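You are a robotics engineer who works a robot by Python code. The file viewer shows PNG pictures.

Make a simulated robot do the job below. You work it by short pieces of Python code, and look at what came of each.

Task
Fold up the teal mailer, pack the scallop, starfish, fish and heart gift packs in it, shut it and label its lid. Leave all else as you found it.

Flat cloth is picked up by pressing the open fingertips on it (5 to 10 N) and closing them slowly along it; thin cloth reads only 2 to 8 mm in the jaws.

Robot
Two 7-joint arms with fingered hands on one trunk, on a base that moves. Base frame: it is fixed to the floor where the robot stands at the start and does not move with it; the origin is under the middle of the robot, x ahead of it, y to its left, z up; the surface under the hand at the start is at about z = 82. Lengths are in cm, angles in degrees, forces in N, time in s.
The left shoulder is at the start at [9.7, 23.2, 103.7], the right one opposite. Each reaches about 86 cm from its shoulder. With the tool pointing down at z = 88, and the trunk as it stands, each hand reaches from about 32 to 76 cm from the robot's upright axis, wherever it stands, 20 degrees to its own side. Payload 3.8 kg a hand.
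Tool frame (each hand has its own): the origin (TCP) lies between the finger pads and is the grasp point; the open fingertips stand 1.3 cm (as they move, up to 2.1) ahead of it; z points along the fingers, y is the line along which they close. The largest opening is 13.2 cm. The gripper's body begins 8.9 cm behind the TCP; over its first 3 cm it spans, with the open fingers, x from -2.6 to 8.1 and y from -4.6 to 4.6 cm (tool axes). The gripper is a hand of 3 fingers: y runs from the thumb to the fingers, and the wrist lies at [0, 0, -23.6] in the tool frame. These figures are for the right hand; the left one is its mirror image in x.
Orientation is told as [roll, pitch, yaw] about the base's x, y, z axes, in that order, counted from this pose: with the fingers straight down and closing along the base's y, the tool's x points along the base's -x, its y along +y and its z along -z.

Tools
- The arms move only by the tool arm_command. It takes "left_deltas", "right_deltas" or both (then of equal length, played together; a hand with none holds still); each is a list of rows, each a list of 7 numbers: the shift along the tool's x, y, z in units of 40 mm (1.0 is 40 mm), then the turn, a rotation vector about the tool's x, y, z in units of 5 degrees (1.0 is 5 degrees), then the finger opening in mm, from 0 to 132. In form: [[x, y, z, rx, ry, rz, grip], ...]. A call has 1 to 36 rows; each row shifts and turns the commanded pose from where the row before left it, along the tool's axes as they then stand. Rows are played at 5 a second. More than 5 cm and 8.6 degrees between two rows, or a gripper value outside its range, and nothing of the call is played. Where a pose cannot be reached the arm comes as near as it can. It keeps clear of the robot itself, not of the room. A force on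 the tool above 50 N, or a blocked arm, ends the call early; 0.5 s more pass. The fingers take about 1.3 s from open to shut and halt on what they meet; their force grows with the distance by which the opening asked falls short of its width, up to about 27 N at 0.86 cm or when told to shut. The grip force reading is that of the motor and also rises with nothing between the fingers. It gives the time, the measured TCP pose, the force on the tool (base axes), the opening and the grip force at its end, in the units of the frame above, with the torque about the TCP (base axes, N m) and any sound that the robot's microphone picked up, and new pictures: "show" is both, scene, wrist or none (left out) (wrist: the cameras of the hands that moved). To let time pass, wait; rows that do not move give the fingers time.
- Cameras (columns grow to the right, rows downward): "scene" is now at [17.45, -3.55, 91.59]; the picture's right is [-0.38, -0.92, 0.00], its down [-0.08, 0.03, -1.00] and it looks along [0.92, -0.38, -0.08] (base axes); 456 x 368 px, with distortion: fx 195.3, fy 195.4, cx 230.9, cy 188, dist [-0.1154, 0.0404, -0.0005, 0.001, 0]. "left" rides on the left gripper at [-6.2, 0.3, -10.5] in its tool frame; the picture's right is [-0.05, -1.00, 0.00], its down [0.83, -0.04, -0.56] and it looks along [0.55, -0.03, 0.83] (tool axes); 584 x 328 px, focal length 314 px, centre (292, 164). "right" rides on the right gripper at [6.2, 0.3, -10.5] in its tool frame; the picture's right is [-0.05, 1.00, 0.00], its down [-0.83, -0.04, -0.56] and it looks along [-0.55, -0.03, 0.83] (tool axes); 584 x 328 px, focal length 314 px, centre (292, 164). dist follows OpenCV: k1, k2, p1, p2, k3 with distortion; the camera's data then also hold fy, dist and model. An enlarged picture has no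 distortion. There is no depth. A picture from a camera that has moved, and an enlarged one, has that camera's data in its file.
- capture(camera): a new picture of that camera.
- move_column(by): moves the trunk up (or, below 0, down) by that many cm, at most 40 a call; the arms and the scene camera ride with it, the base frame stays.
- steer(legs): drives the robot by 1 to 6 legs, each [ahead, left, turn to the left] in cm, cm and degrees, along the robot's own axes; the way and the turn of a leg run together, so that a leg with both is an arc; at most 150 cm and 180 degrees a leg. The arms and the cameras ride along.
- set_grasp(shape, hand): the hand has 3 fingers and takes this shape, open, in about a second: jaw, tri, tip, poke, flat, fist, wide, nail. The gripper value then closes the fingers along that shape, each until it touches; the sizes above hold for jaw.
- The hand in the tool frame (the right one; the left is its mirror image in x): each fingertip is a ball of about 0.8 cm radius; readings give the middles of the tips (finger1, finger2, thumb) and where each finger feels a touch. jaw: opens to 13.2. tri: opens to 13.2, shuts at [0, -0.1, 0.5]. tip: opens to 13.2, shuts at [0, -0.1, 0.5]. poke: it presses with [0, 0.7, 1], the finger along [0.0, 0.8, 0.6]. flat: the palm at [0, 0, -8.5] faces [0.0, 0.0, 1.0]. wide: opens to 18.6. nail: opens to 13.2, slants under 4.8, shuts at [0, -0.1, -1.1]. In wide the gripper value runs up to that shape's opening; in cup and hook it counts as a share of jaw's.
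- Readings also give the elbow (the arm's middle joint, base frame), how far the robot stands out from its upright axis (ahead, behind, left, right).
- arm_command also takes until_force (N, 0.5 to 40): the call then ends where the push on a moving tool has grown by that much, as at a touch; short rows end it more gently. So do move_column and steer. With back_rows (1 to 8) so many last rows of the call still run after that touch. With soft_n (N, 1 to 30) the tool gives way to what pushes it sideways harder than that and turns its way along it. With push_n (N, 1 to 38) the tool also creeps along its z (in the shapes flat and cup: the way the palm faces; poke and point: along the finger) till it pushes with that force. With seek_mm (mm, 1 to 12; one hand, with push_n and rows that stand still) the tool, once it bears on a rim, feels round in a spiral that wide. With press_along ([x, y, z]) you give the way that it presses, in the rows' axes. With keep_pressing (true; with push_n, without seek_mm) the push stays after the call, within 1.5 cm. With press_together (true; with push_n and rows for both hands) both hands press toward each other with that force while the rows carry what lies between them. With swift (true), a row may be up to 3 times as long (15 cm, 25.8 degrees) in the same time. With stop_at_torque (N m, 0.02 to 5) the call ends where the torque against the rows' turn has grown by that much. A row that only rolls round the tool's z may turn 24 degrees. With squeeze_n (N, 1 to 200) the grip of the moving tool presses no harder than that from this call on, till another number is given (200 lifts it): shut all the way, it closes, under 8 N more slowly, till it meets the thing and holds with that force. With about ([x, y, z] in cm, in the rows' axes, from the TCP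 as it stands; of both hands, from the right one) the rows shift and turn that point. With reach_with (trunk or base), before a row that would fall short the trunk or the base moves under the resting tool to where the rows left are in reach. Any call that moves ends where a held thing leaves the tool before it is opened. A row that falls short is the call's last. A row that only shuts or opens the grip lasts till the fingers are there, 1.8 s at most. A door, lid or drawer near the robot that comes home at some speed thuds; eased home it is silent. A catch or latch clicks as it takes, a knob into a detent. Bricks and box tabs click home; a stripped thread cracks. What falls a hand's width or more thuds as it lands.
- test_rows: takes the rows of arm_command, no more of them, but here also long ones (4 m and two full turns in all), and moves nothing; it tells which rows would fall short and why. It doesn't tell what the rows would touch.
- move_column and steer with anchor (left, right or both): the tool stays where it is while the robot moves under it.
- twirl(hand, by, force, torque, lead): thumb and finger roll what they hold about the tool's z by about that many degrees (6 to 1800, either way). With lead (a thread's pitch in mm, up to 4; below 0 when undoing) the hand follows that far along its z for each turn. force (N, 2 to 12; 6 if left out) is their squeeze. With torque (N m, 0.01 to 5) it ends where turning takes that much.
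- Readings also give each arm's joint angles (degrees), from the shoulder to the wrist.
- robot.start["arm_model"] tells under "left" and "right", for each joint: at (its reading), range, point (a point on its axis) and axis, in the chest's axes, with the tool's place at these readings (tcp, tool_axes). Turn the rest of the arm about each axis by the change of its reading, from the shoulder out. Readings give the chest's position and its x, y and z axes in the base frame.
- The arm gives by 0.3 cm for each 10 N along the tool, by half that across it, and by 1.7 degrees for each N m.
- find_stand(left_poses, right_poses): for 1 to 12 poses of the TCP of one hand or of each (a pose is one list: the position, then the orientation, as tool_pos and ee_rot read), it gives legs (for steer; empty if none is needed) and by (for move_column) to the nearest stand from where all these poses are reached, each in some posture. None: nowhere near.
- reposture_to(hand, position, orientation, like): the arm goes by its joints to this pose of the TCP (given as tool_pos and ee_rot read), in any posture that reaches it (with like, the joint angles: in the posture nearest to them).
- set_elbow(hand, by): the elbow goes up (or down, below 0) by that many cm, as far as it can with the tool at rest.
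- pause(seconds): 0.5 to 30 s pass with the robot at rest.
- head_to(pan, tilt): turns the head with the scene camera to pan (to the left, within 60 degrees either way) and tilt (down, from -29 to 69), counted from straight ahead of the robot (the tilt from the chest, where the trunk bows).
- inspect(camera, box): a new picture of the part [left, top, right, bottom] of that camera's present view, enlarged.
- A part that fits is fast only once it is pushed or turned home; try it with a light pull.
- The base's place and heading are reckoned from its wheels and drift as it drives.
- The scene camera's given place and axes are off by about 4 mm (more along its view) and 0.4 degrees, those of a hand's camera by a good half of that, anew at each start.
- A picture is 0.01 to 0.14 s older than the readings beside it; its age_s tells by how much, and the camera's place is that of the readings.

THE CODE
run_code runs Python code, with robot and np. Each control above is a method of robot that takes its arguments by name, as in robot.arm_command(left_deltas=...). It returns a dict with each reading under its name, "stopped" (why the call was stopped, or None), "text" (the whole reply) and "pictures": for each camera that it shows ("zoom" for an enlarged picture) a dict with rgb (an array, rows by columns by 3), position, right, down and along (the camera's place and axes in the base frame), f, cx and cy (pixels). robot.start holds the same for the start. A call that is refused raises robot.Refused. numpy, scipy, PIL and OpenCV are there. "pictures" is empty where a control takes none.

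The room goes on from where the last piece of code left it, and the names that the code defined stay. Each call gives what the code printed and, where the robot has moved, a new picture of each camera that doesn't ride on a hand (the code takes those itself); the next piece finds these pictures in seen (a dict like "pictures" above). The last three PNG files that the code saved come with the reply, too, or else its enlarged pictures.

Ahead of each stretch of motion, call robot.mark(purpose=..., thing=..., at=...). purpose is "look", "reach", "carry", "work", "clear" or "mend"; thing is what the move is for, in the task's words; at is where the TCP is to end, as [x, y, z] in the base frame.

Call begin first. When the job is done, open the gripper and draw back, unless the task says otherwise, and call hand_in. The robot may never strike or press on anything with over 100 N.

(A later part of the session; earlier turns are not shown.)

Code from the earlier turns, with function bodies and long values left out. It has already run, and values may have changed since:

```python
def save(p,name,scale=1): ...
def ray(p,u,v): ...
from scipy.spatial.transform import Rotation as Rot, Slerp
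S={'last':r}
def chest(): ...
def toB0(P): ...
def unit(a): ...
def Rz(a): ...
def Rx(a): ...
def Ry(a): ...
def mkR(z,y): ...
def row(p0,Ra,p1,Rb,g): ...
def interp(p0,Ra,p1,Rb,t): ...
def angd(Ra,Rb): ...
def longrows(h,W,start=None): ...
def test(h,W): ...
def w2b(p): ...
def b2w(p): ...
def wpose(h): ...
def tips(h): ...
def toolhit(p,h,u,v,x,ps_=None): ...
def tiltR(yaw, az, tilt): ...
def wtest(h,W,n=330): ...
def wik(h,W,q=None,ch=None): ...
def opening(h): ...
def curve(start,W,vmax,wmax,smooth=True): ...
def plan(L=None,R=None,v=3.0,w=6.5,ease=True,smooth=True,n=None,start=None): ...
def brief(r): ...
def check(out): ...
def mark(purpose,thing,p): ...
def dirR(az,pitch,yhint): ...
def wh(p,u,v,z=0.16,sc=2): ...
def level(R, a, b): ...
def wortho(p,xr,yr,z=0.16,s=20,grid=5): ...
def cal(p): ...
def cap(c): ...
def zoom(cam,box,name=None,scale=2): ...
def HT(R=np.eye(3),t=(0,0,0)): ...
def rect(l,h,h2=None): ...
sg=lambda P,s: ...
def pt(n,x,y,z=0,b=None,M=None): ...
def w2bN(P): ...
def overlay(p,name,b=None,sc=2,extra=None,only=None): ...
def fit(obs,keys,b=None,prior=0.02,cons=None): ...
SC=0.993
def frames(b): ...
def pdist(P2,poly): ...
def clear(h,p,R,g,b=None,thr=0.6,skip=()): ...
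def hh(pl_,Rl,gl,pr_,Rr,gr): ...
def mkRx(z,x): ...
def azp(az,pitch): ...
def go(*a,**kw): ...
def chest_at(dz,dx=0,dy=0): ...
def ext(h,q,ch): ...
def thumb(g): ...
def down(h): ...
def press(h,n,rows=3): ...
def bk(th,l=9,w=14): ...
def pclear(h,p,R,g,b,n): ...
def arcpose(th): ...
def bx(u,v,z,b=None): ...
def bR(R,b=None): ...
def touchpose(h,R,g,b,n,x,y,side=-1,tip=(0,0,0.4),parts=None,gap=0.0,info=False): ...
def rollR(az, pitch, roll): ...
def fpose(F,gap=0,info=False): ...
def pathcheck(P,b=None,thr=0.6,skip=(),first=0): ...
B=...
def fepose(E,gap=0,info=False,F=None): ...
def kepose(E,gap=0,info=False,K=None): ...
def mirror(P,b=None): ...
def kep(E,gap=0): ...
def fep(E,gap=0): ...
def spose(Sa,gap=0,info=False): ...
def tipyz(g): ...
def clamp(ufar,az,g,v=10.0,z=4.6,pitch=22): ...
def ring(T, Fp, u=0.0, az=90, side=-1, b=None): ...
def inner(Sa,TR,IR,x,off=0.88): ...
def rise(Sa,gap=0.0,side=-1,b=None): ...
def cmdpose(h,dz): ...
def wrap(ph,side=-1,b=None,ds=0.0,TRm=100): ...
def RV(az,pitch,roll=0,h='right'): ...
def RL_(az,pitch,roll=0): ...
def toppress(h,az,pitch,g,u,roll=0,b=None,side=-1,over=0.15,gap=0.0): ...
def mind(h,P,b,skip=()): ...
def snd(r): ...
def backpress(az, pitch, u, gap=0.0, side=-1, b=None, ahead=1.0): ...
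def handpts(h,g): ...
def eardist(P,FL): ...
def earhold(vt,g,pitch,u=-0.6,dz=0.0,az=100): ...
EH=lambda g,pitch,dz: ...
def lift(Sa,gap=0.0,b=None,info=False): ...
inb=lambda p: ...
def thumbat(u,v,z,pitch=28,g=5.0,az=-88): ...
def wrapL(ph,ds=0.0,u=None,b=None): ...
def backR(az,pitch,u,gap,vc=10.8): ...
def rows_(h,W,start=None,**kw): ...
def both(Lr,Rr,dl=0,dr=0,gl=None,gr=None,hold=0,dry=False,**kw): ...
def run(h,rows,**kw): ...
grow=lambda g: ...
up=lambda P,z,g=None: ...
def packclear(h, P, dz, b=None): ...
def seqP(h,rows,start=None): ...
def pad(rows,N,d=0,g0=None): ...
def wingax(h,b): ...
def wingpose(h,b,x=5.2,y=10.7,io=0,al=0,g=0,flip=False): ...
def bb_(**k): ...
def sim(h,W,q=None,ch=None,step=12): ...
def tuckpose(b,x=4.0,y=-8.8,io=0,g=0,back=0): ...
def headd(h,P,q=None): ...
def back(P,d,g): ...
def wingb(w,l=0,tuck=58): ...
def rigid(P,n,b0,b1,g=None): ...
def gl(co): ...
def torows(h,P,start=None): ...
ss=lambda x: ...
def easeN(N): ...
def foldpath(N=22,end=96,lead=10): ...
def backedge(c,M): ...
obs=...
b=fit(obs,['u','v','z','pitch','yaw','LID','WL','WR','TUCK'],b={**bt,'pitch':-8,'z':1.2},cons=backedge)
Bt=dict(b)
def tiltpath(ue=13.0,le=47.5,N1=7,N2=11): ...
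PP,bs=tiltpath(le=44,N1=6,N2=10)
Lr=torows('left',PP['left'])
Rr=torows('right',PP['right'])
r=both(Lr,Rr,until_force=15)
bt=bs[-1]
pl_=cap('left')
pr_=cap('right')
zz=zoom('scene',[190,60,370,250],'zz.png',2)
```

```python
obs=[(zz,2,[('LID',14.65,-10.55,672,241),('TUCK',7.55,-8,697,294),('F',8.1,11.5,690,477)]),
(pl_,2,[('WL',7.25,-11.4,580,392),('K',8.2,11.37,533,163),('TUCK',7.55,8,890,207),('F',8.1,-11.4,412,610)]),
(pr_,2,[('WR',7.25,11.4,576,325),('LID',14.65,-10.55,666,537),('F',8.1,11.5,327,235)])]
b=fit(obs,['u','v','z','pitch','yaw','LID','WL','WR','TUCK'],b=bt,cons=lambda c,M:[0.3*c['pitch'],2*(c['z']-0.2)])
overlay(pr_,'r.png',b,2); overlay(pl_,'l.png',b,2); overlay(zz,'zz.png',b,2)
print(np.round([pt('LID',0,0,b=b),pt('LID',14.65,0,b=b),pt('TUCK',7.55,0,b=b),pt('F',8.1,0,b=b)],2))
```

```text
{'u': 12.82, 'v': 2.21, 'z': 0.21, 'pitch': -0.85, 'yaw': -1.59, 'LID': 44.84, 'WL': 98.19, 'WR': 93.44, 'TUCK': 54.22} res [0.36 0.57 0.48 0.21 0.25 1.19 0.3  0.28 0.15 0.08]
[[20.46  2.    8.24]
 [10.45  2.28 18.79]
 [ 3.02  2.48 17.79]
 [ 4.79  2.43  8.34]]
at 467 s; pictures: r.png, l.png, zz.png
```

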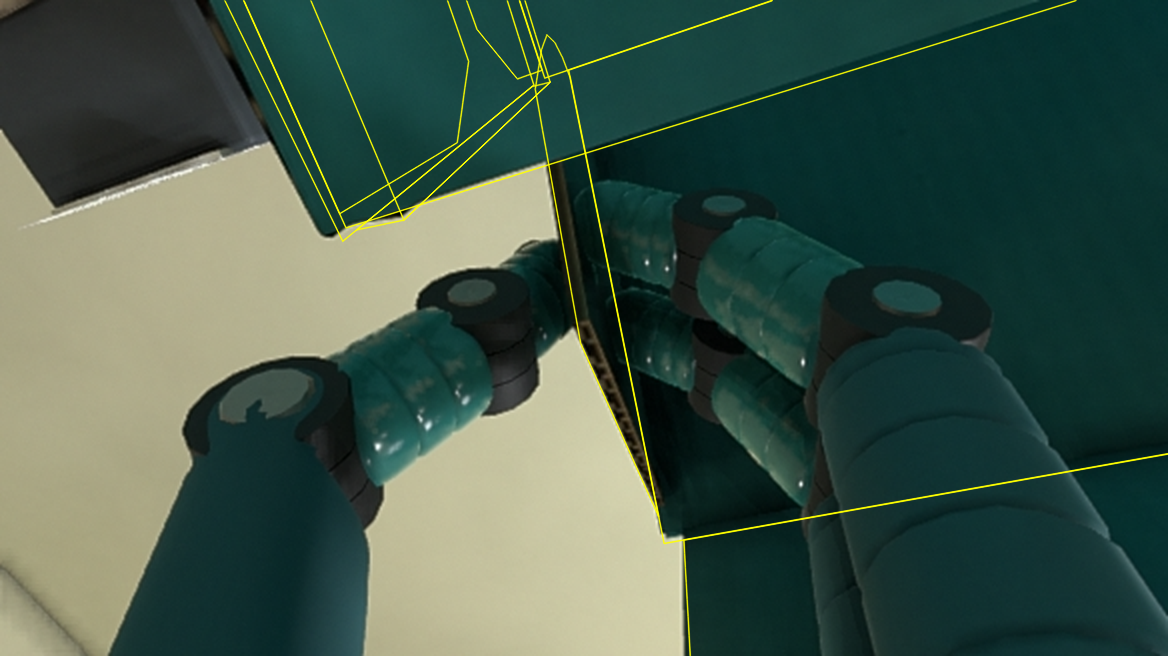

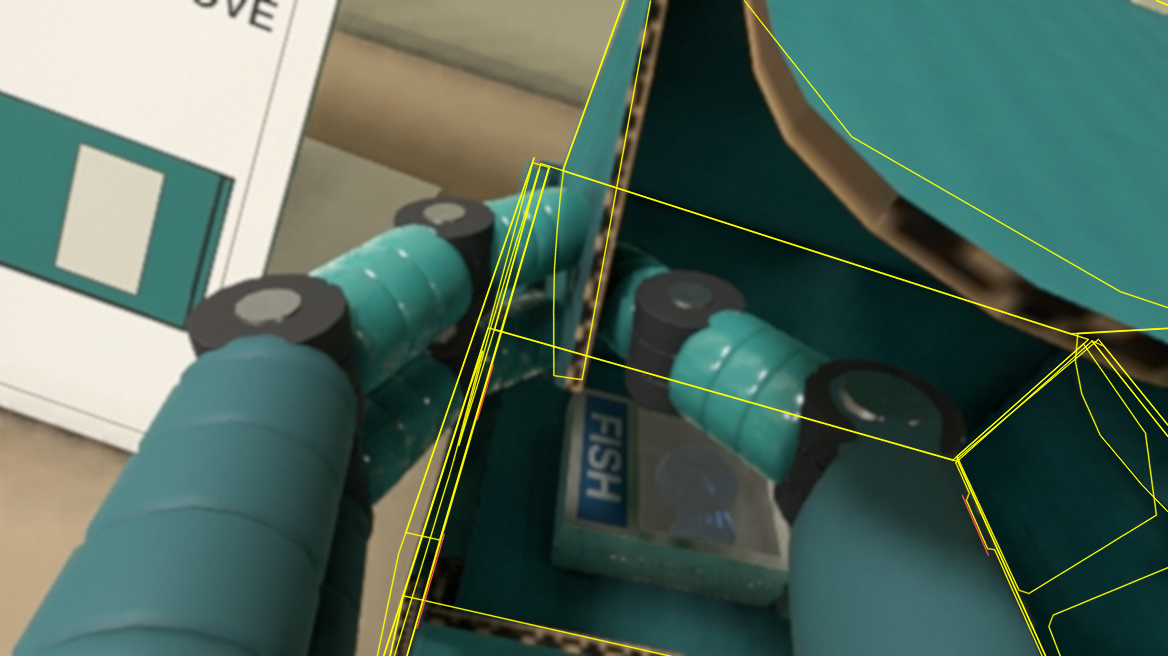

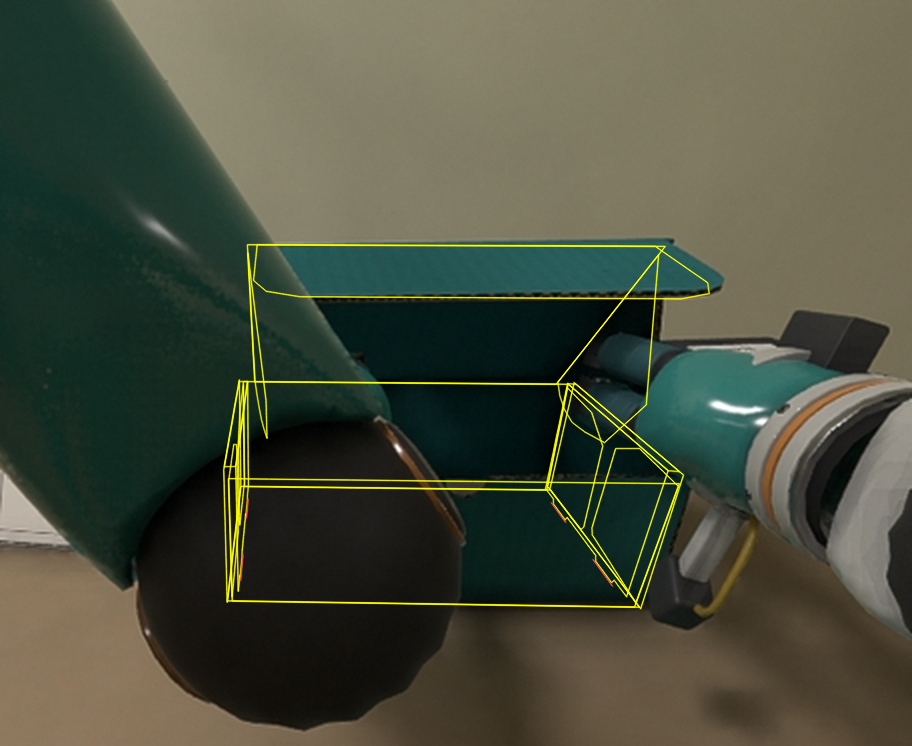

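```python
obs[1]=(pl_,2,[('WL',7.25,-11.4,580,392),('K',8.2,11.37,533,163),('F',8.1,-11.4,412,610)])
b=fit(obs,['u','v','z','pitch','yaw','LID','WL','WR','TUCK'],b=bt,cons=lambda c,M:[0.6*c['pitch'],2*(c['z']-0.2)])
B.update(b); B.update(pitch=0,z=0.2)
from scipy.optimize import brentq
def phib(phi,gam,b=None):
    b=b or B; return {**b,'LID':180-b['K']-phi,'TUCK':gam}
def straddle(b,g,xf=5.0,gap=0.0,v=0.0,emax=95):
    M=frames(b); Cf=pt('TUCK',xf,v,-0.89,M=M); c=g+1.7
    f=lambda y:np.linalg.norm(pt('LID',y,v,-0.89-gap,M=M)-Cf)-c
    y=brentq(f,0,15.5); d=unit(pt('LID',y,v,-0.89-gap,M=M)-Cf); el=90-np.degrees(np.arcsin(d[2])); e2=min(el,emax)
    R=bR(RV(0,e2),b); p=Cf+R[:,1]*c/2-R[:,2]*0.45
    return (p,R,g),(round(y,1),round(el))
PATH=[(46,55,5.0),(45.5,68,5.2),(44,82,5.6),(40.5,96,6.2),(35,107,6.8),(29,108,7.0),(23,107,7.0)]
W=[]
for phi,gam,g in PATH:
    b=phib(phi,gam,{**B,'WL':89,'WR':89}); P,inf=straddle(b,g); W.append(P)
    print(phi,gam,np.round(P[0],1),inf,'tip',np.round(pt('TUCK',7.55,0,b=b)-pt('F',8.1,0,b=b),1)[[0,2]],clear('right',*P,b,1.0))
pr,Rr_=wpose('right')
W0=[(pr-Rr_[:,2]*4.5,Rr_@Rz(8),2.6),(np.array([0.5,-11.5,15]),RV(0,28,-68),4),(np.array([1.0,-8,23.5]),RV(0,58,-30),5),(W[0][0]+[-1,-1,3.2],RV(0,85,-3),5.0)]
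wik('right',W0+W); print(wtest('right',W0+W).split('fingertips')[0])
```

```text
{'u': 12.97, 'v': 2.09, 'z': 0.3, 'pitch': -0.11, 'yaw': 0.26, 'LID': 45.04, 'WL': 95.9, 'WR': 95.24, 'TUCK': 51.98} res [0.27 0.2  0.27 0.08 0.14 0.18 0.14 0.25 0.11]
46 55 [ 8.7  2.1 19.1] (13.2, 94) tip [-1.8  9.4] LID:f2T- 0.0 TUCK:thT- 0.0
45.5 68 [ 8.8  2.1 18.3] (12.7, 87) tip [-1.4  7.6] LID:f1T- 0.0 TUCK:thT- 0.0
44 82 [ 9.1  2.1 17. ] (11.6, 83) tip [-0.7  5.6] LID:f1T- 0.0 TUCK:thT- 0.0
40.5 96 [ 9.7  2.1 15.2] (9.7, 82) tip [0.4 3.4] LID:f1T- 0.0 TUCK:thT- 0.0
35 107 [10.3  2.1 13.3] (7.9, 81) tip [1.4 1.3] LID:f1T- 0.0 TUCK:thT- 0.0
29 108 [10.1  2.1 12.1] (7.5, 76) tip [ 1.5 -0.2] LID:f1T- 0.0 TUCK:thT- 0.0
23 107 [ 9.6  2.1 11.1] (7.6, 70) tip [ 1.5 -1.6] F:thT+ 0.4 LID:f1T- 0.0 TUCK:thT- 0.0
   [ 5.3 -7.7 12.4] [ 28.  45. -45. 123. -33. -68.  10.] 0.0 0.0 elbow [-33. -32.  13.]
   [  0.5 -11.5  15. ] [ 30.  60. -34. 139.   7. -78.  -0.] 0.0 0.0 elbow [-34. -38.  21.]
   [ 1.  -8.  23.5] [ 69.  62. -37. 124.  63. -99.  36.] 0.0 0.0 elbow [-22. -34.  33.]
   [ 7.7  1.1 22.3] [  94.   41.  -59.   76.   84. -100.   50.] 0.0 0.0 elbow [-14. -21.  39.]
   [ 8.7  2.1 19.1] [ 99.  35. -72.  58.  96. -97.  44.] 0.0 0.0 elbow [-13. -16.  40.]
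   [ 8.8  2.1 18.3] [100.  40. -77.  70.  96. -88.  50.] 0.0 0.0 elbow [-14. -19.  42.]
   [ 9.1  2.1 17. ] [100.  42. -81.  75.  93. -82.  54.] 0.0 0.0 elbow [-14. -20.  42.]
   [ 9.7  2.1 15.2] [100.  41. -83.  75.  93. -79.  54.] 0.0 0.0 elbow [-14. -20.  41.]
   [10.3  2.1 13.3] [ 99.  41. -84.  74.  92. -76.  54.] 0.0 0.0 elbow [-14. -20.  40.]
   [10.1  2.1 12.1] [ 98.  43. -86.  81.  86. -72.  60.] 0.0 0.0 elbow [-14. -21.  40.]
   [ 9.6  2.1 11.1] [ 96.  45. -87.  89.  77. -68.  68.] 0.0 0.0 elbow [-14. -22.  40.]
every row is in reach right
at 467 s; pictures: scene
```

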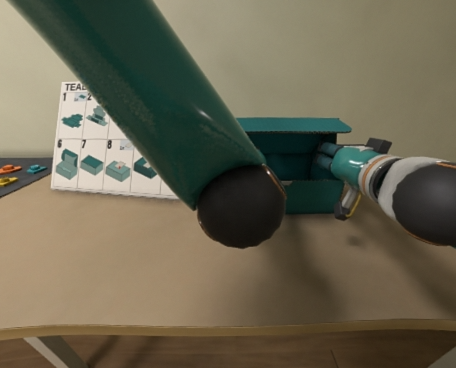

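```python
pl,Rl=wpose('left'); pr,Rr_=wpose('right')
b1={**B,'WL':89.5,'WR':89.5}
def relax(h,n,un):
    P0=(*wpose(h),0.); p,R,_=rigid(P0,n,B,b1)
    sg=np.sign(Rot.from_matrix(P0[1].T@rigid(P0,n,B,{**B,n:B[n]+10})[1]).as_rotvec()[2])
    return (p,R@Rz(-sg*un),0.)
PLx=relax('left','WL',8); PRx=relax('right','WR',5)
S0,inf=straddle(phib(45.5,53,b1),5.0,emax=92); S0=(S0[0]+[0,0,1.0],S0[1],5.0); print(np.round(S0[0],2),inf)
Lr1,PL1=rows_('left',[PLx],n=3); Rr1,PR1=rows_('right',[PRx],n=3)
W0=[(PRx[0]-PRx[1][:,2]*4.2,PRx[1],2.6),(np.array([1.0,-12,15]),RV(0,26,-68),4),(np.array([1.0,-9.5,22.5]),RV(0,52,-36),5),(S0[0]+[-1.5,-2.0,2.6],RV(0,82,-6),5.0),S0]
Rr2,PR2=rows_('right',W0,v=2.6,w=7.6,start={'right':(PRx[0],PRx[1],2.6)})
print(len(Rr2),clear('left',*PLx,b1,1.0),'|',clear('right',PRx[0],PRx[1],2.6,b1,1.0))
pathcheck({'right':PR2},b1,thr=1.0); print(min(hh(*PLx,*a)[0] for a in PR2), min(headd('right',a) for a in PR2))
both(Lr1,Rr1+grow(2.6)+Rr2,dry=True)
```

```text
[ 8.61  2.07 20.28] (13.2, 95)
19 WL:thT+ -0.5 | 
right 18 [ 8.6  2.1 20.3] TUCK:thT- 0.9
8.5 9.9
rows 23 every row is in reach
left
at 467 s; pictures: scene
```

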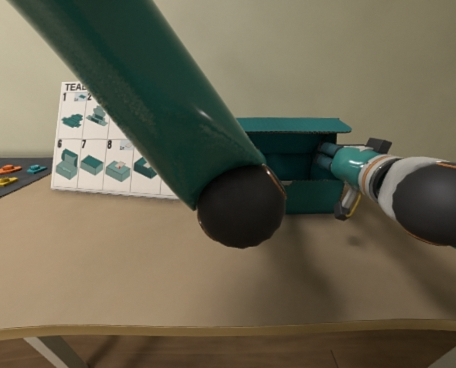

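```python
mark('clear','teal mailer (right wing of the lid)',W0[0][0])
r=both(Lr1,Rr1); r=run('right',grow(2.6)); snd(r); print(r['left_wrist_torque'])
pl_=cap('left'); overlay(pl_,'l.png',b1,2); pr_=cap('right'); overlay(pr_,'r.png',b1,2)
zz=zoom('scene',[190,60,370,250],'zz.png',2); overlay(zz,'zz.png',b1,2)
```

```text
t=467.6 stopped=None
 L p=[10.04, 12.5, 11.74] z=[0.99, -0.05, -0.15] y=[0.05, 1.0, -0.03] F=[0.1, -0.6, 1.9] open=0.00 gf=27.1
 R p=[9.82, -8.69, 11.81] z=[0.99, -0.01, -0.14] y=[0.02, 0.99, 0.1] F=[-0.6, 0.3, -0.7] open=0.00 gf=27.2
  left_touch: [[-1.12, 0.16, 0.55], [1.14, 0.17, 0.37], [-0.01, -0.18, 0.39]]
  right_touch: [[1.14, -0.04, 0.46], [-1.18, 0.21, 0.53], [0.01, -0.22, 0.35]]
  left joints allow a turn about the tool's z of: [250.0, -110.0]
  right joints allow a turn about the tool's z of: [190.0, -240.0]
t=468.8 stopped=None
 L p=[10.03, 12.51, 11.75] z=[0.99, -0.05, -0.15] y=[0.04, 1.0, -0.03] F=[0.2, -0.0, 2.1] open=0.00 gf=26.5
 R p=[9.82, -8.69, 11.82] z=[0.99, -0.0, -0.14] y=[0.02, 0.99, 0.11] F=[0.2, -0.1, 0.3] open=2.51 gf=0.0
  left_mean force: [0.02, -0.5, 1.66]
  left_touch: [[-1.11, 0.11, 0.56], [1.17, 0.19, 0.36], [0.0, -0.17, 0.41]]
  right_mean force: [-0.18, 0.24, -0.27]
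  right joints allow a turn about the tool's z of: [190.0, -240.0]
[0.06, -0.03, -0.03]
at 469 s; pictures: scene, l.png, r.png, zz.png
```

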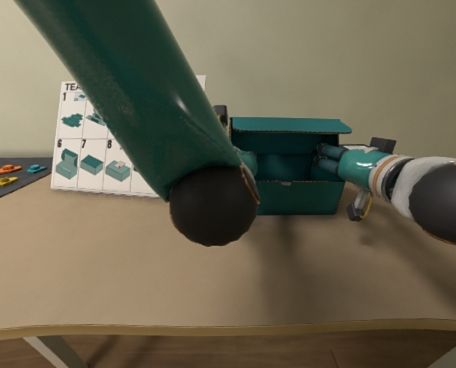

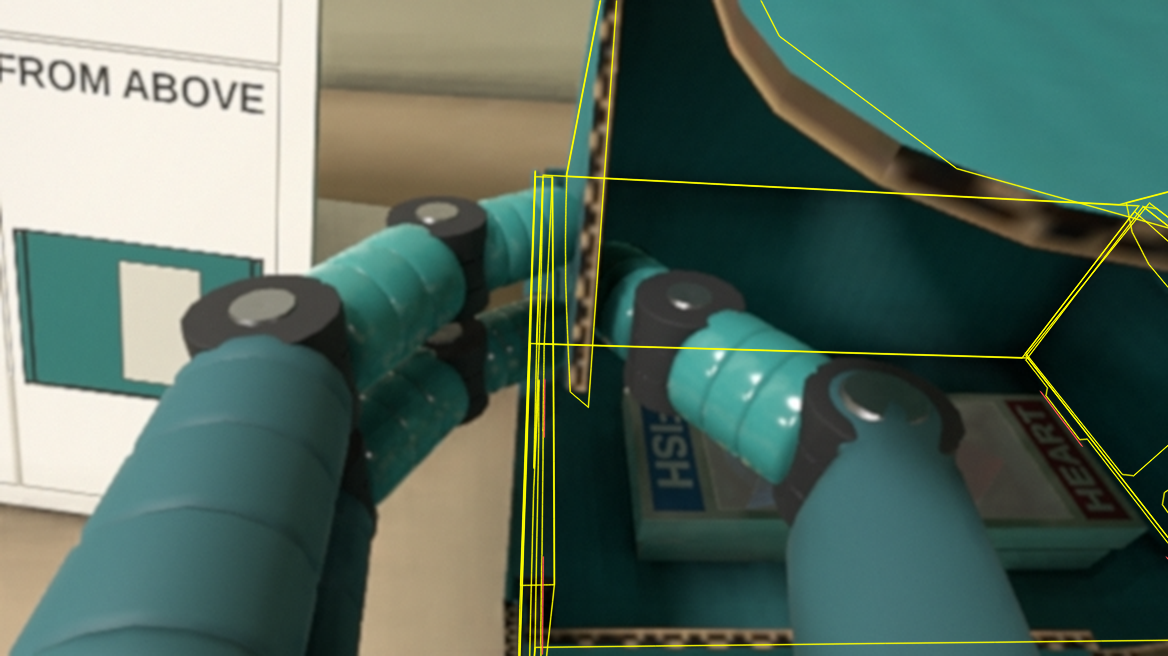

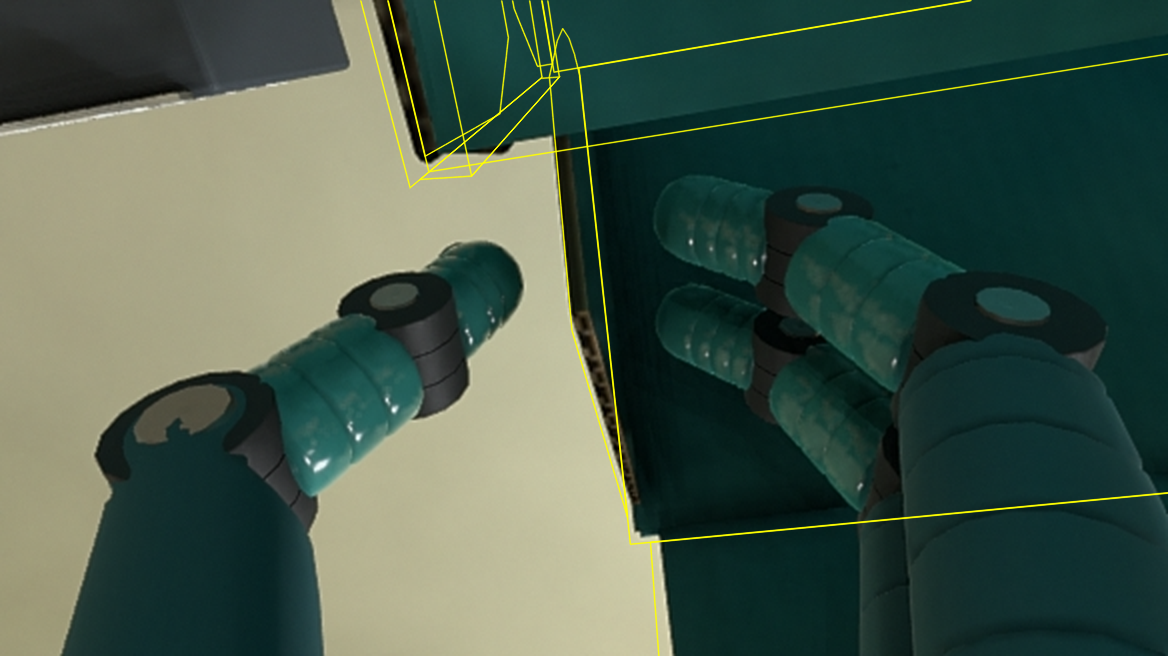

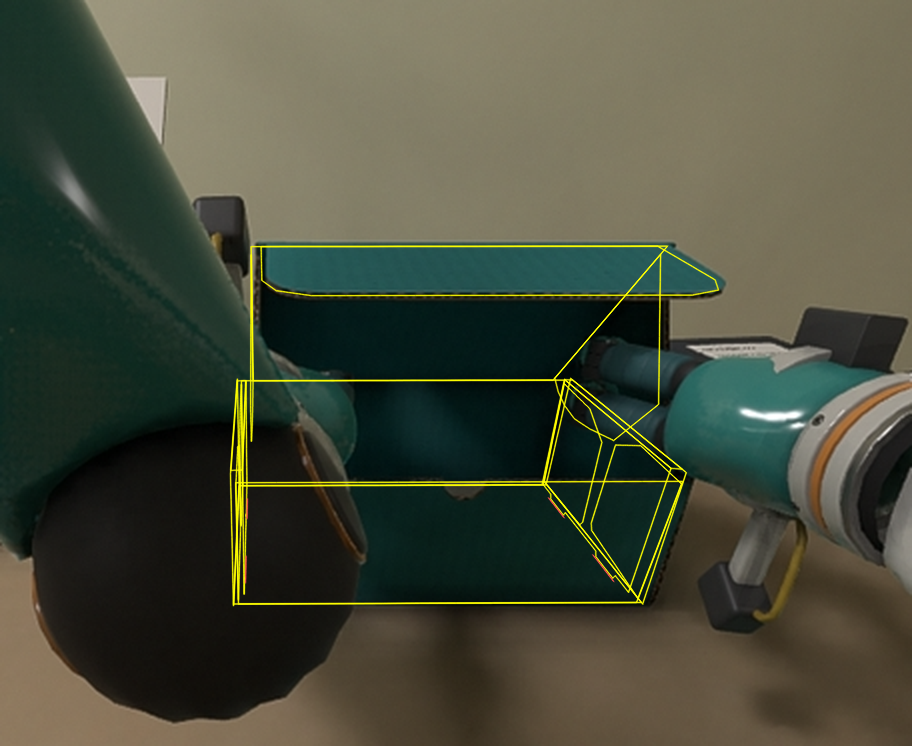

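```python
print([inb(wh(pl_,*q,z=3.05)) for q in [(1150,528),(1040,396),(637,521)]])
Rr2,PR2=rows_('right',W0,v=2.6,w=7.6)
mark('reach','teal mailer (lid and tuck flap)',S0[0])
r=run('right',Rr2); snd(r)
pl_=cap('left'); overlay(pl_,'l.png',b1,2); pr_=cap('right'); overlay(pr_,'r.png',b1,2)
zz=zoom('scene',[190,60,370,250],'zz.png',2); overlay(zz,'zz.png',b1,2)
```

```text
[array([-2.94, -7.78,  3.05]), array([ 2.44, -7.43,  3.05]), array([-2.8 ,  8.27,  3.05])]
t=473.1 stopped=None
 L p=[10.03, 12.51, 11.77] z=[0.99, -0.05, -0.15] y=[0.04, 1.0, -0.03] F=[0.0, 0.2, 2.5] open=0.00 gf=26.8
 R p=[8.57, 2.05, 20.22] z=[-0.03, -0.0, -1.0] y=[1.0, 0.01, -0.03] F=[-0.0, 0.5, 0.4] open=4.87 gf=0.1
  left_touch: [[-1.05, 0.08, 0.5], [1.22, 0.21, 0.32], [0.08, -0.16, 0.37]]
  right joints allow a turn about the tool's z of: [120.0, -210.0]
at 473 s; pictures: scene, l.png, r.png, zz.png
```

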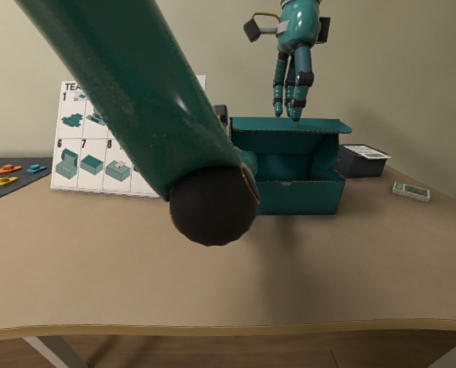

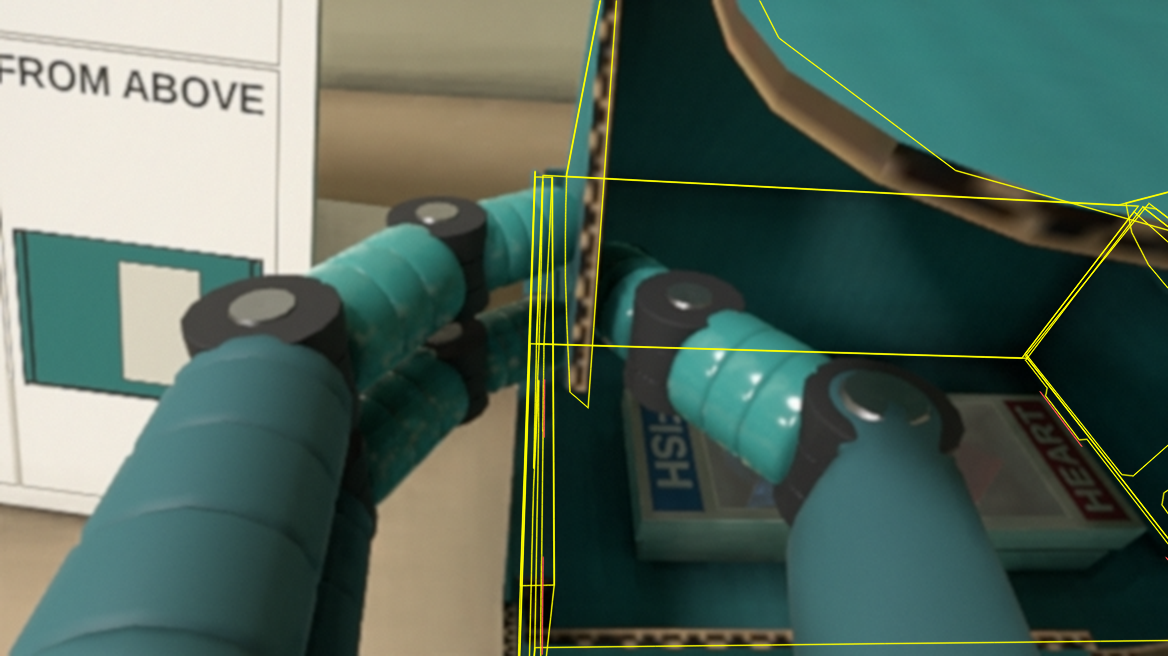

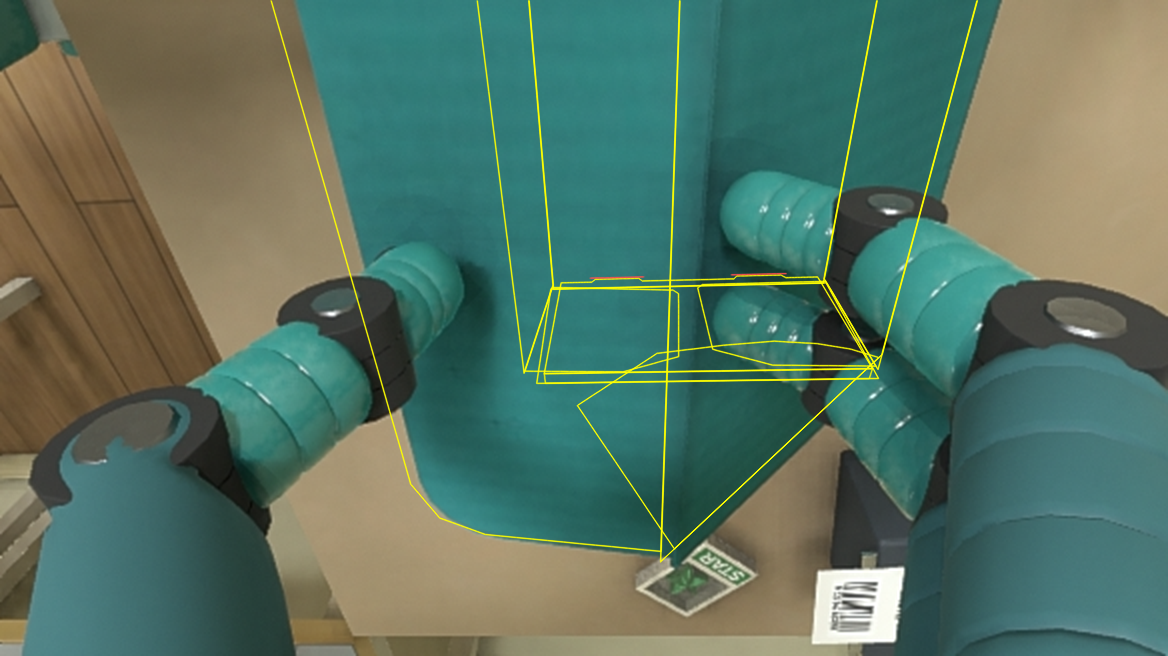

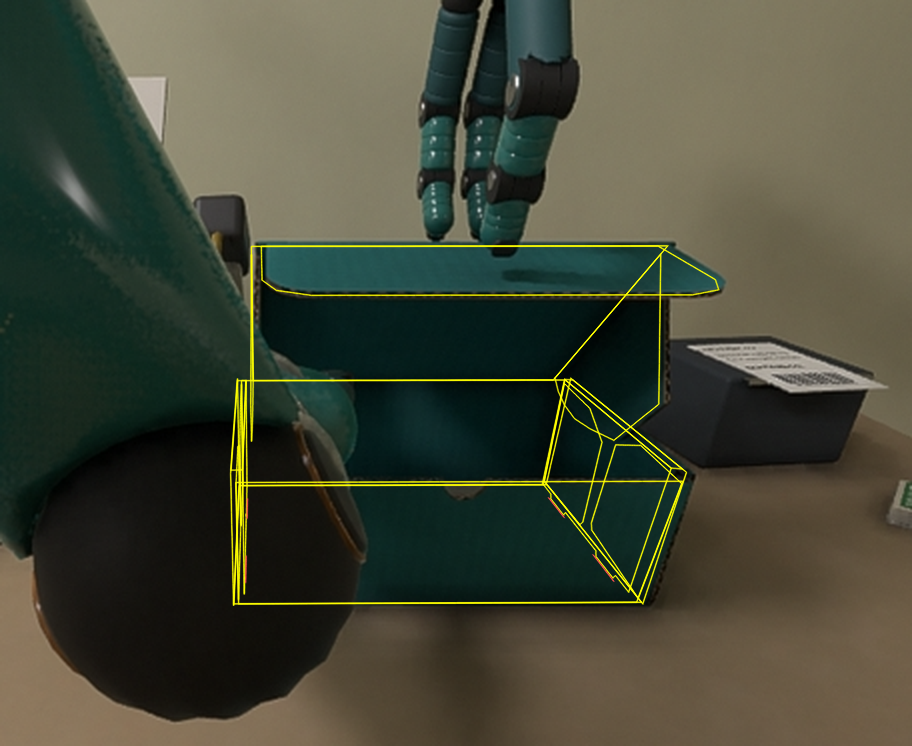

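```python
pl,Rl=wpose('left')
def tiltv(R,az,el):
    z=azp(az,el); a=np.cross(R[:,2],z); return Rot.from_rotvec(unit(a)*np.arcsin(np.linalg.norm(a))).as_matrix()@R
WL_=[(pl+[-2.4,0.1,0.3],tiltv(Rl,-14,9),2.8),(pl+[-5.2,1.2,0.7],tiltv(Rl,-25,10),2.8),(np.array([2.5,19,13.5]),tiltv(Rl,-36,18),2.8),(np.array([3.0,25,16]),tiltv(Rl,-40,32),2.8)]
Lr,PL=rows_('left',WL_,v=2.2,w=6,start={'left':(pl,Rl,2.8)})
b2={**b1,'u':b1['u']+0.4}
for i,P in enumerate(PL): print(i,np.round(P[0],1),clear('left',*P,b2,1.3),headd('left',P),hh(*P,*wpose('right'),5)[0])
wik('left',WL_); print(check({'left_deltas':Lr})[1][:100])
```

```text
0 [ 9.6 12.5 11.8] WL:f2T- 1.2 4.5 8.0
1 [ 8.5 12.6 12. ] WL:f2T- 1.2 4.1 8.3
2 [ 7.1 12.7 12.1] WL:f2T- 1.3 4.0 9.0
3 [ 5.5 13.3 12.3]  4.4 9.8
4 [ 4.3 14.3 12.6]  5.5 10.8
5 [ 3.2 16.3 13. ]  7.3 12.5
6 [ 2.5 18.5 13.4]  10.0 14.5
7 [ 2.5 20.5 14. ]  12.1 16.1
8 [ 2.6 22.5 14.8]  14.4 17.7
9 [ 2.8 24.2 15.6]  16.5 18.8
10 [ 3. 25. 16.]  17.7 19.0
   [ 7.6 12.6 12.1] [ 123.    4. -147.  108. -164.   83.   84.] 0.7 2.2 elbow [-16.  22.  45.]
   [ 4.8 13.7 12.5] [ 128.    1. -147.  117. -164.   85.   89.] 3.2 9.1 elbow [-18.  20.  48.]
   [ 2.5 19.  13.5] [ 136.    4. -147.  129. -164.   80.   92.] 6.4 18.5 elbow [-19.  20.  52.]
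   [ 3. 25. 16.] [  89.   78.  -97.  126. -164.   25.    7.] 0.0 0.0 elbow [-25.  61.  42.]
left hand would fall short: row 3, 4, 5, 6, 7, 8, 10 (row 3: joint 3, 5 at its end (1 is at the shou
at 473 s; pictures: scene
```

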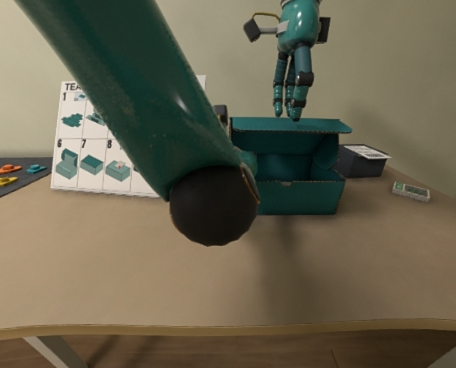

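```python
print(S['last']['left_joint angles'], np.round(b2w(np.array(S['last']['left_elbow'])),1))
for (a1,e1),(a2,e2),(a3,e3) in [((-3,10),(-3,14),(-10,30)),((-5,14),(-8,24),(-15,38)),((-8,16),(-14,28),(-25,42)),((0,14),(0,25),(-10,42)),((-3,9),(-3,9),(-3,15))]:
    WL_=[(pl+[-2.4,0.1,0.2],tiltv(Rl,a1,e1),2.8),(pl+[-5.2,1.2,0.5],tiltv(Rl,a2,e2),2.8),(np.array([2.8,19,13]),tiltv(Rl,a3,e3),2.8),(np.array([3.0,25,15]),tiltv(Rl,-28,50),2.8)]
    Lr,PL=rows_('left',WL_,v=2.2,w=6,start={'left':(pl,Rl,2.8)})
    print((a1,e1,a2,e2,a3,e3),len(Lr),min(mind('left',P,b2) for P in PL[1:]),min(headd('left',P) for P in PL),check({'left_deltas':Lr})[1][:160].split('\n')[0])
    print([np.round(x[0]).astype(int).tolist() for x in sim('left',WL_)])
```

```text
[111.6, 13.3, -132.6, 100.2, -164.0, 86.7, 63.2] [-13.1  28.4  41.2]
Traceback (most recent call last):
  File "code206", line 5, in <module>
    print((a1,e1,a2,e2,a3,e3),len(Lr),min(mind('left',P,b2) for P in PL[1:]),min(headd('left',P) for P in PL),check({'left_deltas':Lr})[1][:160].split('\n')[0])
                                      ~~~^^^^^^^^^^^^^^^^^^^^^^^^^^^^^^^^^^^
  File "code206", line 5, in <genexpr>
    print((a1,e1,a2,e2,a3,e3),len(Lr),min(mind('left',P,b2) for P in PL[1:]),min(headd('left',P) for P in PL),check({'left_deltas':Lr})[1][:160].split('\n')[0])
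                                          ~~~~^^^^^^^^^^^^^
  File "code101", line 9, in mind
    s=clear(h,*P,b,9,skip).split(); return min(zip([float(x) for x in s[1::2]],s[0::2]))
                                           ~~~^^^^^^^^^^^^^^^^^^^^^^^^^^^^^^^^^^^^^^^^^^
ValueError: min() iterable argument is empty
at 473 s; pictures: none, as the robot has not moved
```

```python
def mind(h,P,b,skip=()):
    s=clear(h,*P,b,99,skip).split(); return min(zip([float(x) for x in s[1::2]],s[0::2]))
for (a1,e1),(a2,e2),(a3,e3) in [((-3,10),(-3,14),(-10,30)),((-5,14),(-8,24),(-15,38)),((-8,16),(-14,28),(-25,42)),((0,14),(0,25),(-10,42)),((-3,9),(-3,9),(-3,15))]:
    WL_=[(pl+[-2.4,0.1,0.2],tiltv(Rl,a1,e1),2.8),(pl+[-5.2,1.2,0.5],tiltv(Rl,a2,e2),2.8),(np.array([2.8,19,13]),tiltv(Rl,a3,e3),2.8),(np.array([3.0,25,15]),tiltv(Rl,-28,50),2.8)]
    Lr,PL=rows_('left',WL_,v=2.2,w=6,start={'left':(pl,Rl,2.8)})
    print((a1,e1,a2,e2,a3,e3),len(Lr),min(mind('left',P,b2) for P in PL[1:]),min(headd('left',P) for P in PL),check({'left_deltas':Lr})[1][:160].split('\n')[0])
    print([np.round(x[0]).astype(int).tolist() for x in sim('left',WL_)])
```

```text
(-3, 10, -3, 14, -10, 30) 11 (1.4, 'WL:thT+') -0.6 left hand would fall short: row 7 (row 7: joint 3, 5 at its end (1 is at the shoulder); short by 1.1 cm and 3.0 degrees; another posture of the arm reaches the 
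[[117, 10, -136, 105, -159, 88, 70], [120, 11, -136, 113, -156, 88, 72], [122, 34, -133, 127, -164, 70, 60], [113, 68, -114, 123, -131, 37, 2]]
(-5, 14, -8, 24, -15, 38) 10 (1.4, 'WL:f1T-') 1.0 every row is in reach
[[118, 13, -135, 108, -161, 83, 68], [120, 23, -131, 117, -160, 76, 62], [114, 48, -119, 126, -158, 60, 39], [114, 67, -116, 123, -132, 36, 4]]
(-8, 16, -14, 28, -25, 42) 11 (1.3, 'WL:f2T-') 2.2 left hand would fall short: row 6 (row 6: joint 3, 5 at its end (1 is at the shoulder); short by 2.2 cm and 6.0 degrees; another posture of the arm reaches the 
[[118, 16, -135, 109, -164, 80, 67], [123, 25, -134, 118, -164, 66, 64], [112, 54, -118, 125, -156, 47, 30], [113, 67, -114, 123, -132, 37, 3]]
(0, 14, 0, 25, -10, 42) 11 (1.4, 'WL:thT+') 0.3 every row is in reach
[[117, 12, -132, 105, -155, 85, 65], [120, 20, -127, 114, -149, 79, 59], [116, 45, -119, 124, -148, 60, 37], [114, 67, -115, 123, -132, 36, 3]]
(-3, 9, -3, 9, -3, 15) 14 (1.4, 'WL:thT+') -0.9 left hand would fall short: row 8, 9, 10, 11, 12 (row 8: joint 3, 5 at its end (1 is at the shoulder); short by 0.7 cm and 3.0 degrees; another posture of the a
[[117, 9, -137, 105, -159, 89, 70], [119, 7, -139, 111, -157, 93, 76], [122, 16, -141, 123, -161, 91, 77], [116, 66, -118, 123, -133, 35, 6]]
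at 473 s; pictures: scene
```

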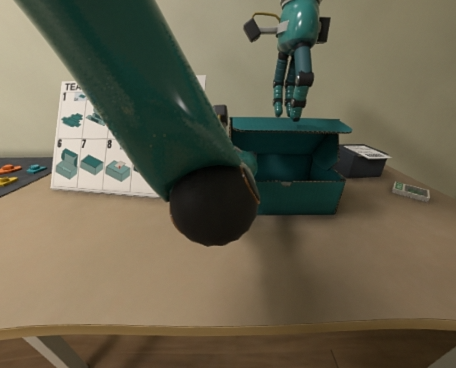

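```python
WL_=[(pl+[-2.3,0.1,0.2],tiltv(Rl,-5,14),2.8),(pl+[-4.8,1.3,0.7],tiltv(Rl,-8,24),2.8),(np.array([4.0,19,13.3]),tiltv(Rl,-15,38),2.8),(np.array([4.0,25,15]),tiltv(Rl,-28,50),2.8)]
Lr,PL=rows_('left',WL_,v=2.0,w=6,start={'left':(pl,Rl,2.8)})
mm=min(mind('left',P,b2) for P in PL[1:]); print(mm,min(headd('left',P) for P in PL))
if mm[0]>0.8:
    mark('clear','teal mailer (left wing of the lid)',WL_[-1][0])
    r=run('left',grow(2.8)+Lr); snd(r)
pl_=cap('left'); overlay(pl_,'l.png',b2,2); pr_=cap('right'); save(pr_,'r.png',2)
zz=zoom('scene',[205,95,365,225],'zz.png',2)
```

```text
(1.3, 'WL:f2T-') 1.3
t=477.4 stopped=None
 L p=[4.08, 25.03, 14.8] z=[0.57, -0.3, -0.77] y=[0.28, 0.95, -0.16] F=[-0.8, 0.1, -0.1] open=2.79 gf=0.1
 R p=[8.6, 2.07, 20.23] z=[-0.03, -0.0, -1.0] y=[1.0, 0.01, -0.03] F=[0.2, -0.6, 0.0] open=4.93 gf=0.0
  right_touch: [[1.2, 2.82, 0.96], None, None]
  left joints allow a turn about the tool's z of: [220.0, -250.0]
at 477 s; pictures: scene, l.png, r.png, zz.png
```

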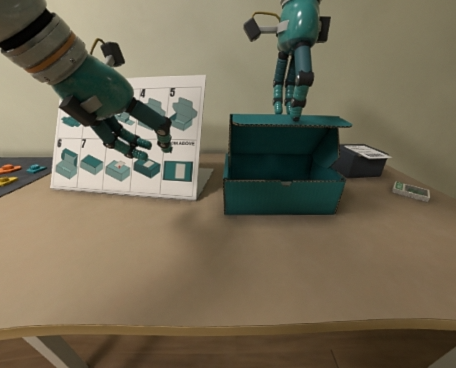

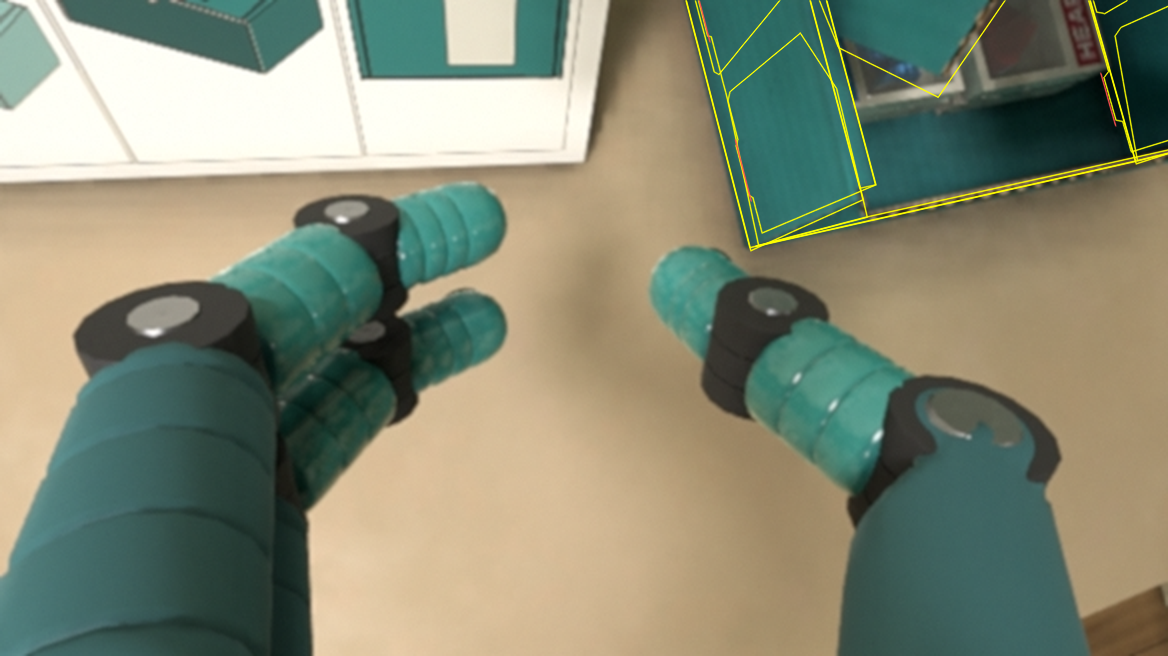

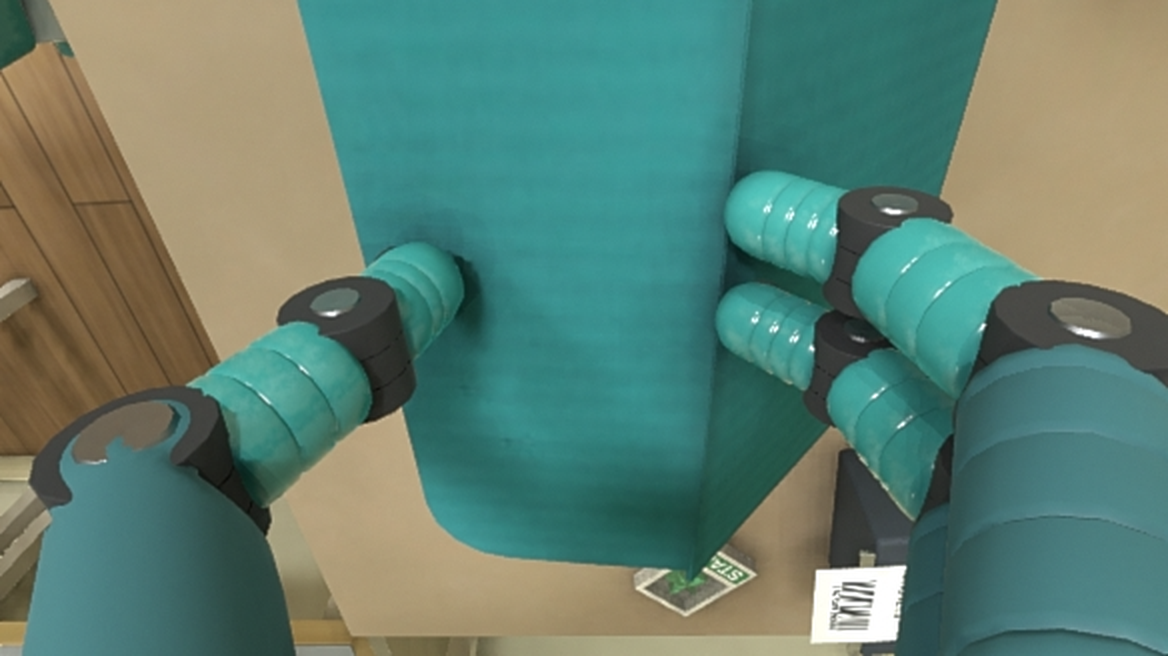

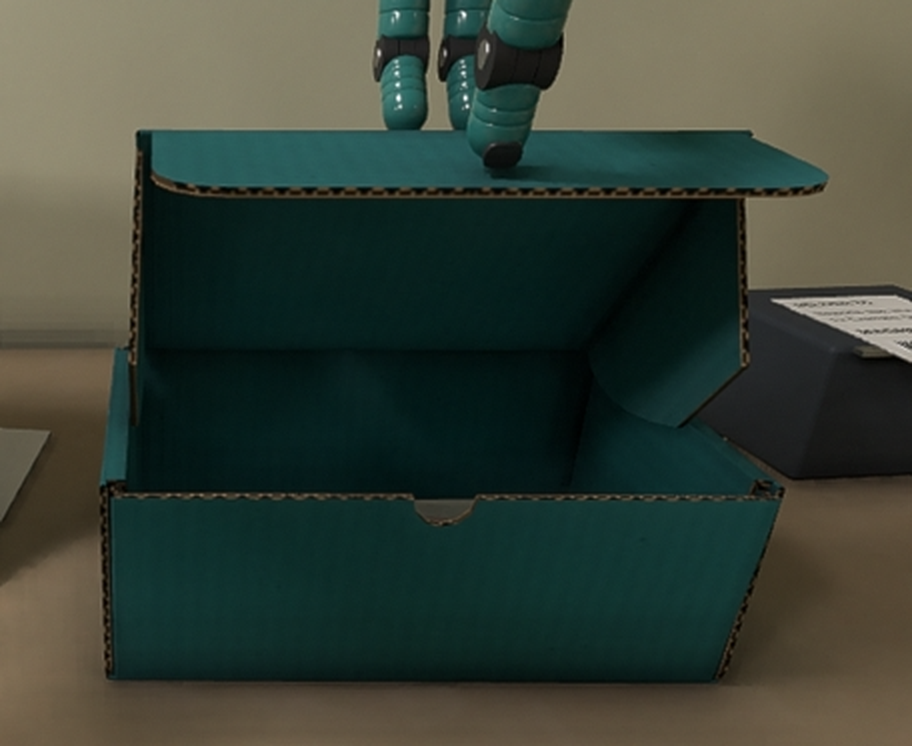

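```python
def linecons(L):
    def cons(c,M):
        out=[]
        for p,sc,n,x,u,v in L:
            o,d=ray(p,(u+0.5)/sc-0.5,(v+0.5)/sc-0.5); a=w2b(pt(n,x,0,M=M)); e=unit(w2b(pt(n,x,1,M=M))-a); out.append((a-o)@unit(np.cross(d,e)))
        return out
    return cons
obs=[(zz,2,[('LID',14.65,10.55,139,133),('LID',14.65,-10.55,751,133),('F',8.1,-11.5,101,492),('F',8.1,11.5,783,495),('F',0,-11.5,106,679),('F',0,11.5,726,680),('WR',7.25,11.4,746,366),('WR',7.25,6.5,680,426),('WL',7.25,-11.4,133,364)]),
(pl_,2,[('WL',7.25,-11.4,942,74),('F',0,-11.5,750,249),('F',8.1,-11.5,866,219)]),
(pr_,2,[('LID',14.65,-10.55,693,579)])]
LC=linecons([(zz,2,'TUCK',7.55,490,191),(pr_,2,'TUCK',7.55,299,1),(pr_,2,'TUCK',7.55,405,420),(pr_,2,'TUCK',0,742,1),(pr_,2,'LID',0,991,1)])
b=fit(obs,['u','v','yaw','LID','K','F','WL','WR','TUCK'],b=b2,cons=LC); print(np.round(LC(b,frames(b)),2))
overlay(pr_,'r.png',b,2); overlay(pl_,'l.png',b,2); overlay(zz,'zz.png',b,2)
print(np.round([pt('LID',0,0,b=b),pt('LID',14.65,0,b=b),pt('TUCK',7.55,0,b=b),pt('F',8.1,0,b=b)],2)); print(clear('right',*wpose('right'),4.93,b,1))
```

```text
{'u': 12.8, 'v': 1.73, 'yaw': -1.26, 'LID': 47.03, 'K': 85.01, 'F': 86.61, 'WL': 88.09, 'WR': 86.57, 'TUCK': 51.35} res [0.06 0.2  0.23 0.28 0.21 0.57 0.03 0.04 0.13 0.18 0.34 0.17 0.28]
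[0.08 0.13 0.05 0.06 0.01]
[[20.95  1.55  8.31]
 [11.21  1.76 19.12]
 [ 3.73  1.93 18.67]
 [ 4.88  1.9   8.23]]
LID:f1T- -0.0 TUCK:f1T- -0.0
at 477 s; pictures: r.png, l.png, zz.png
```

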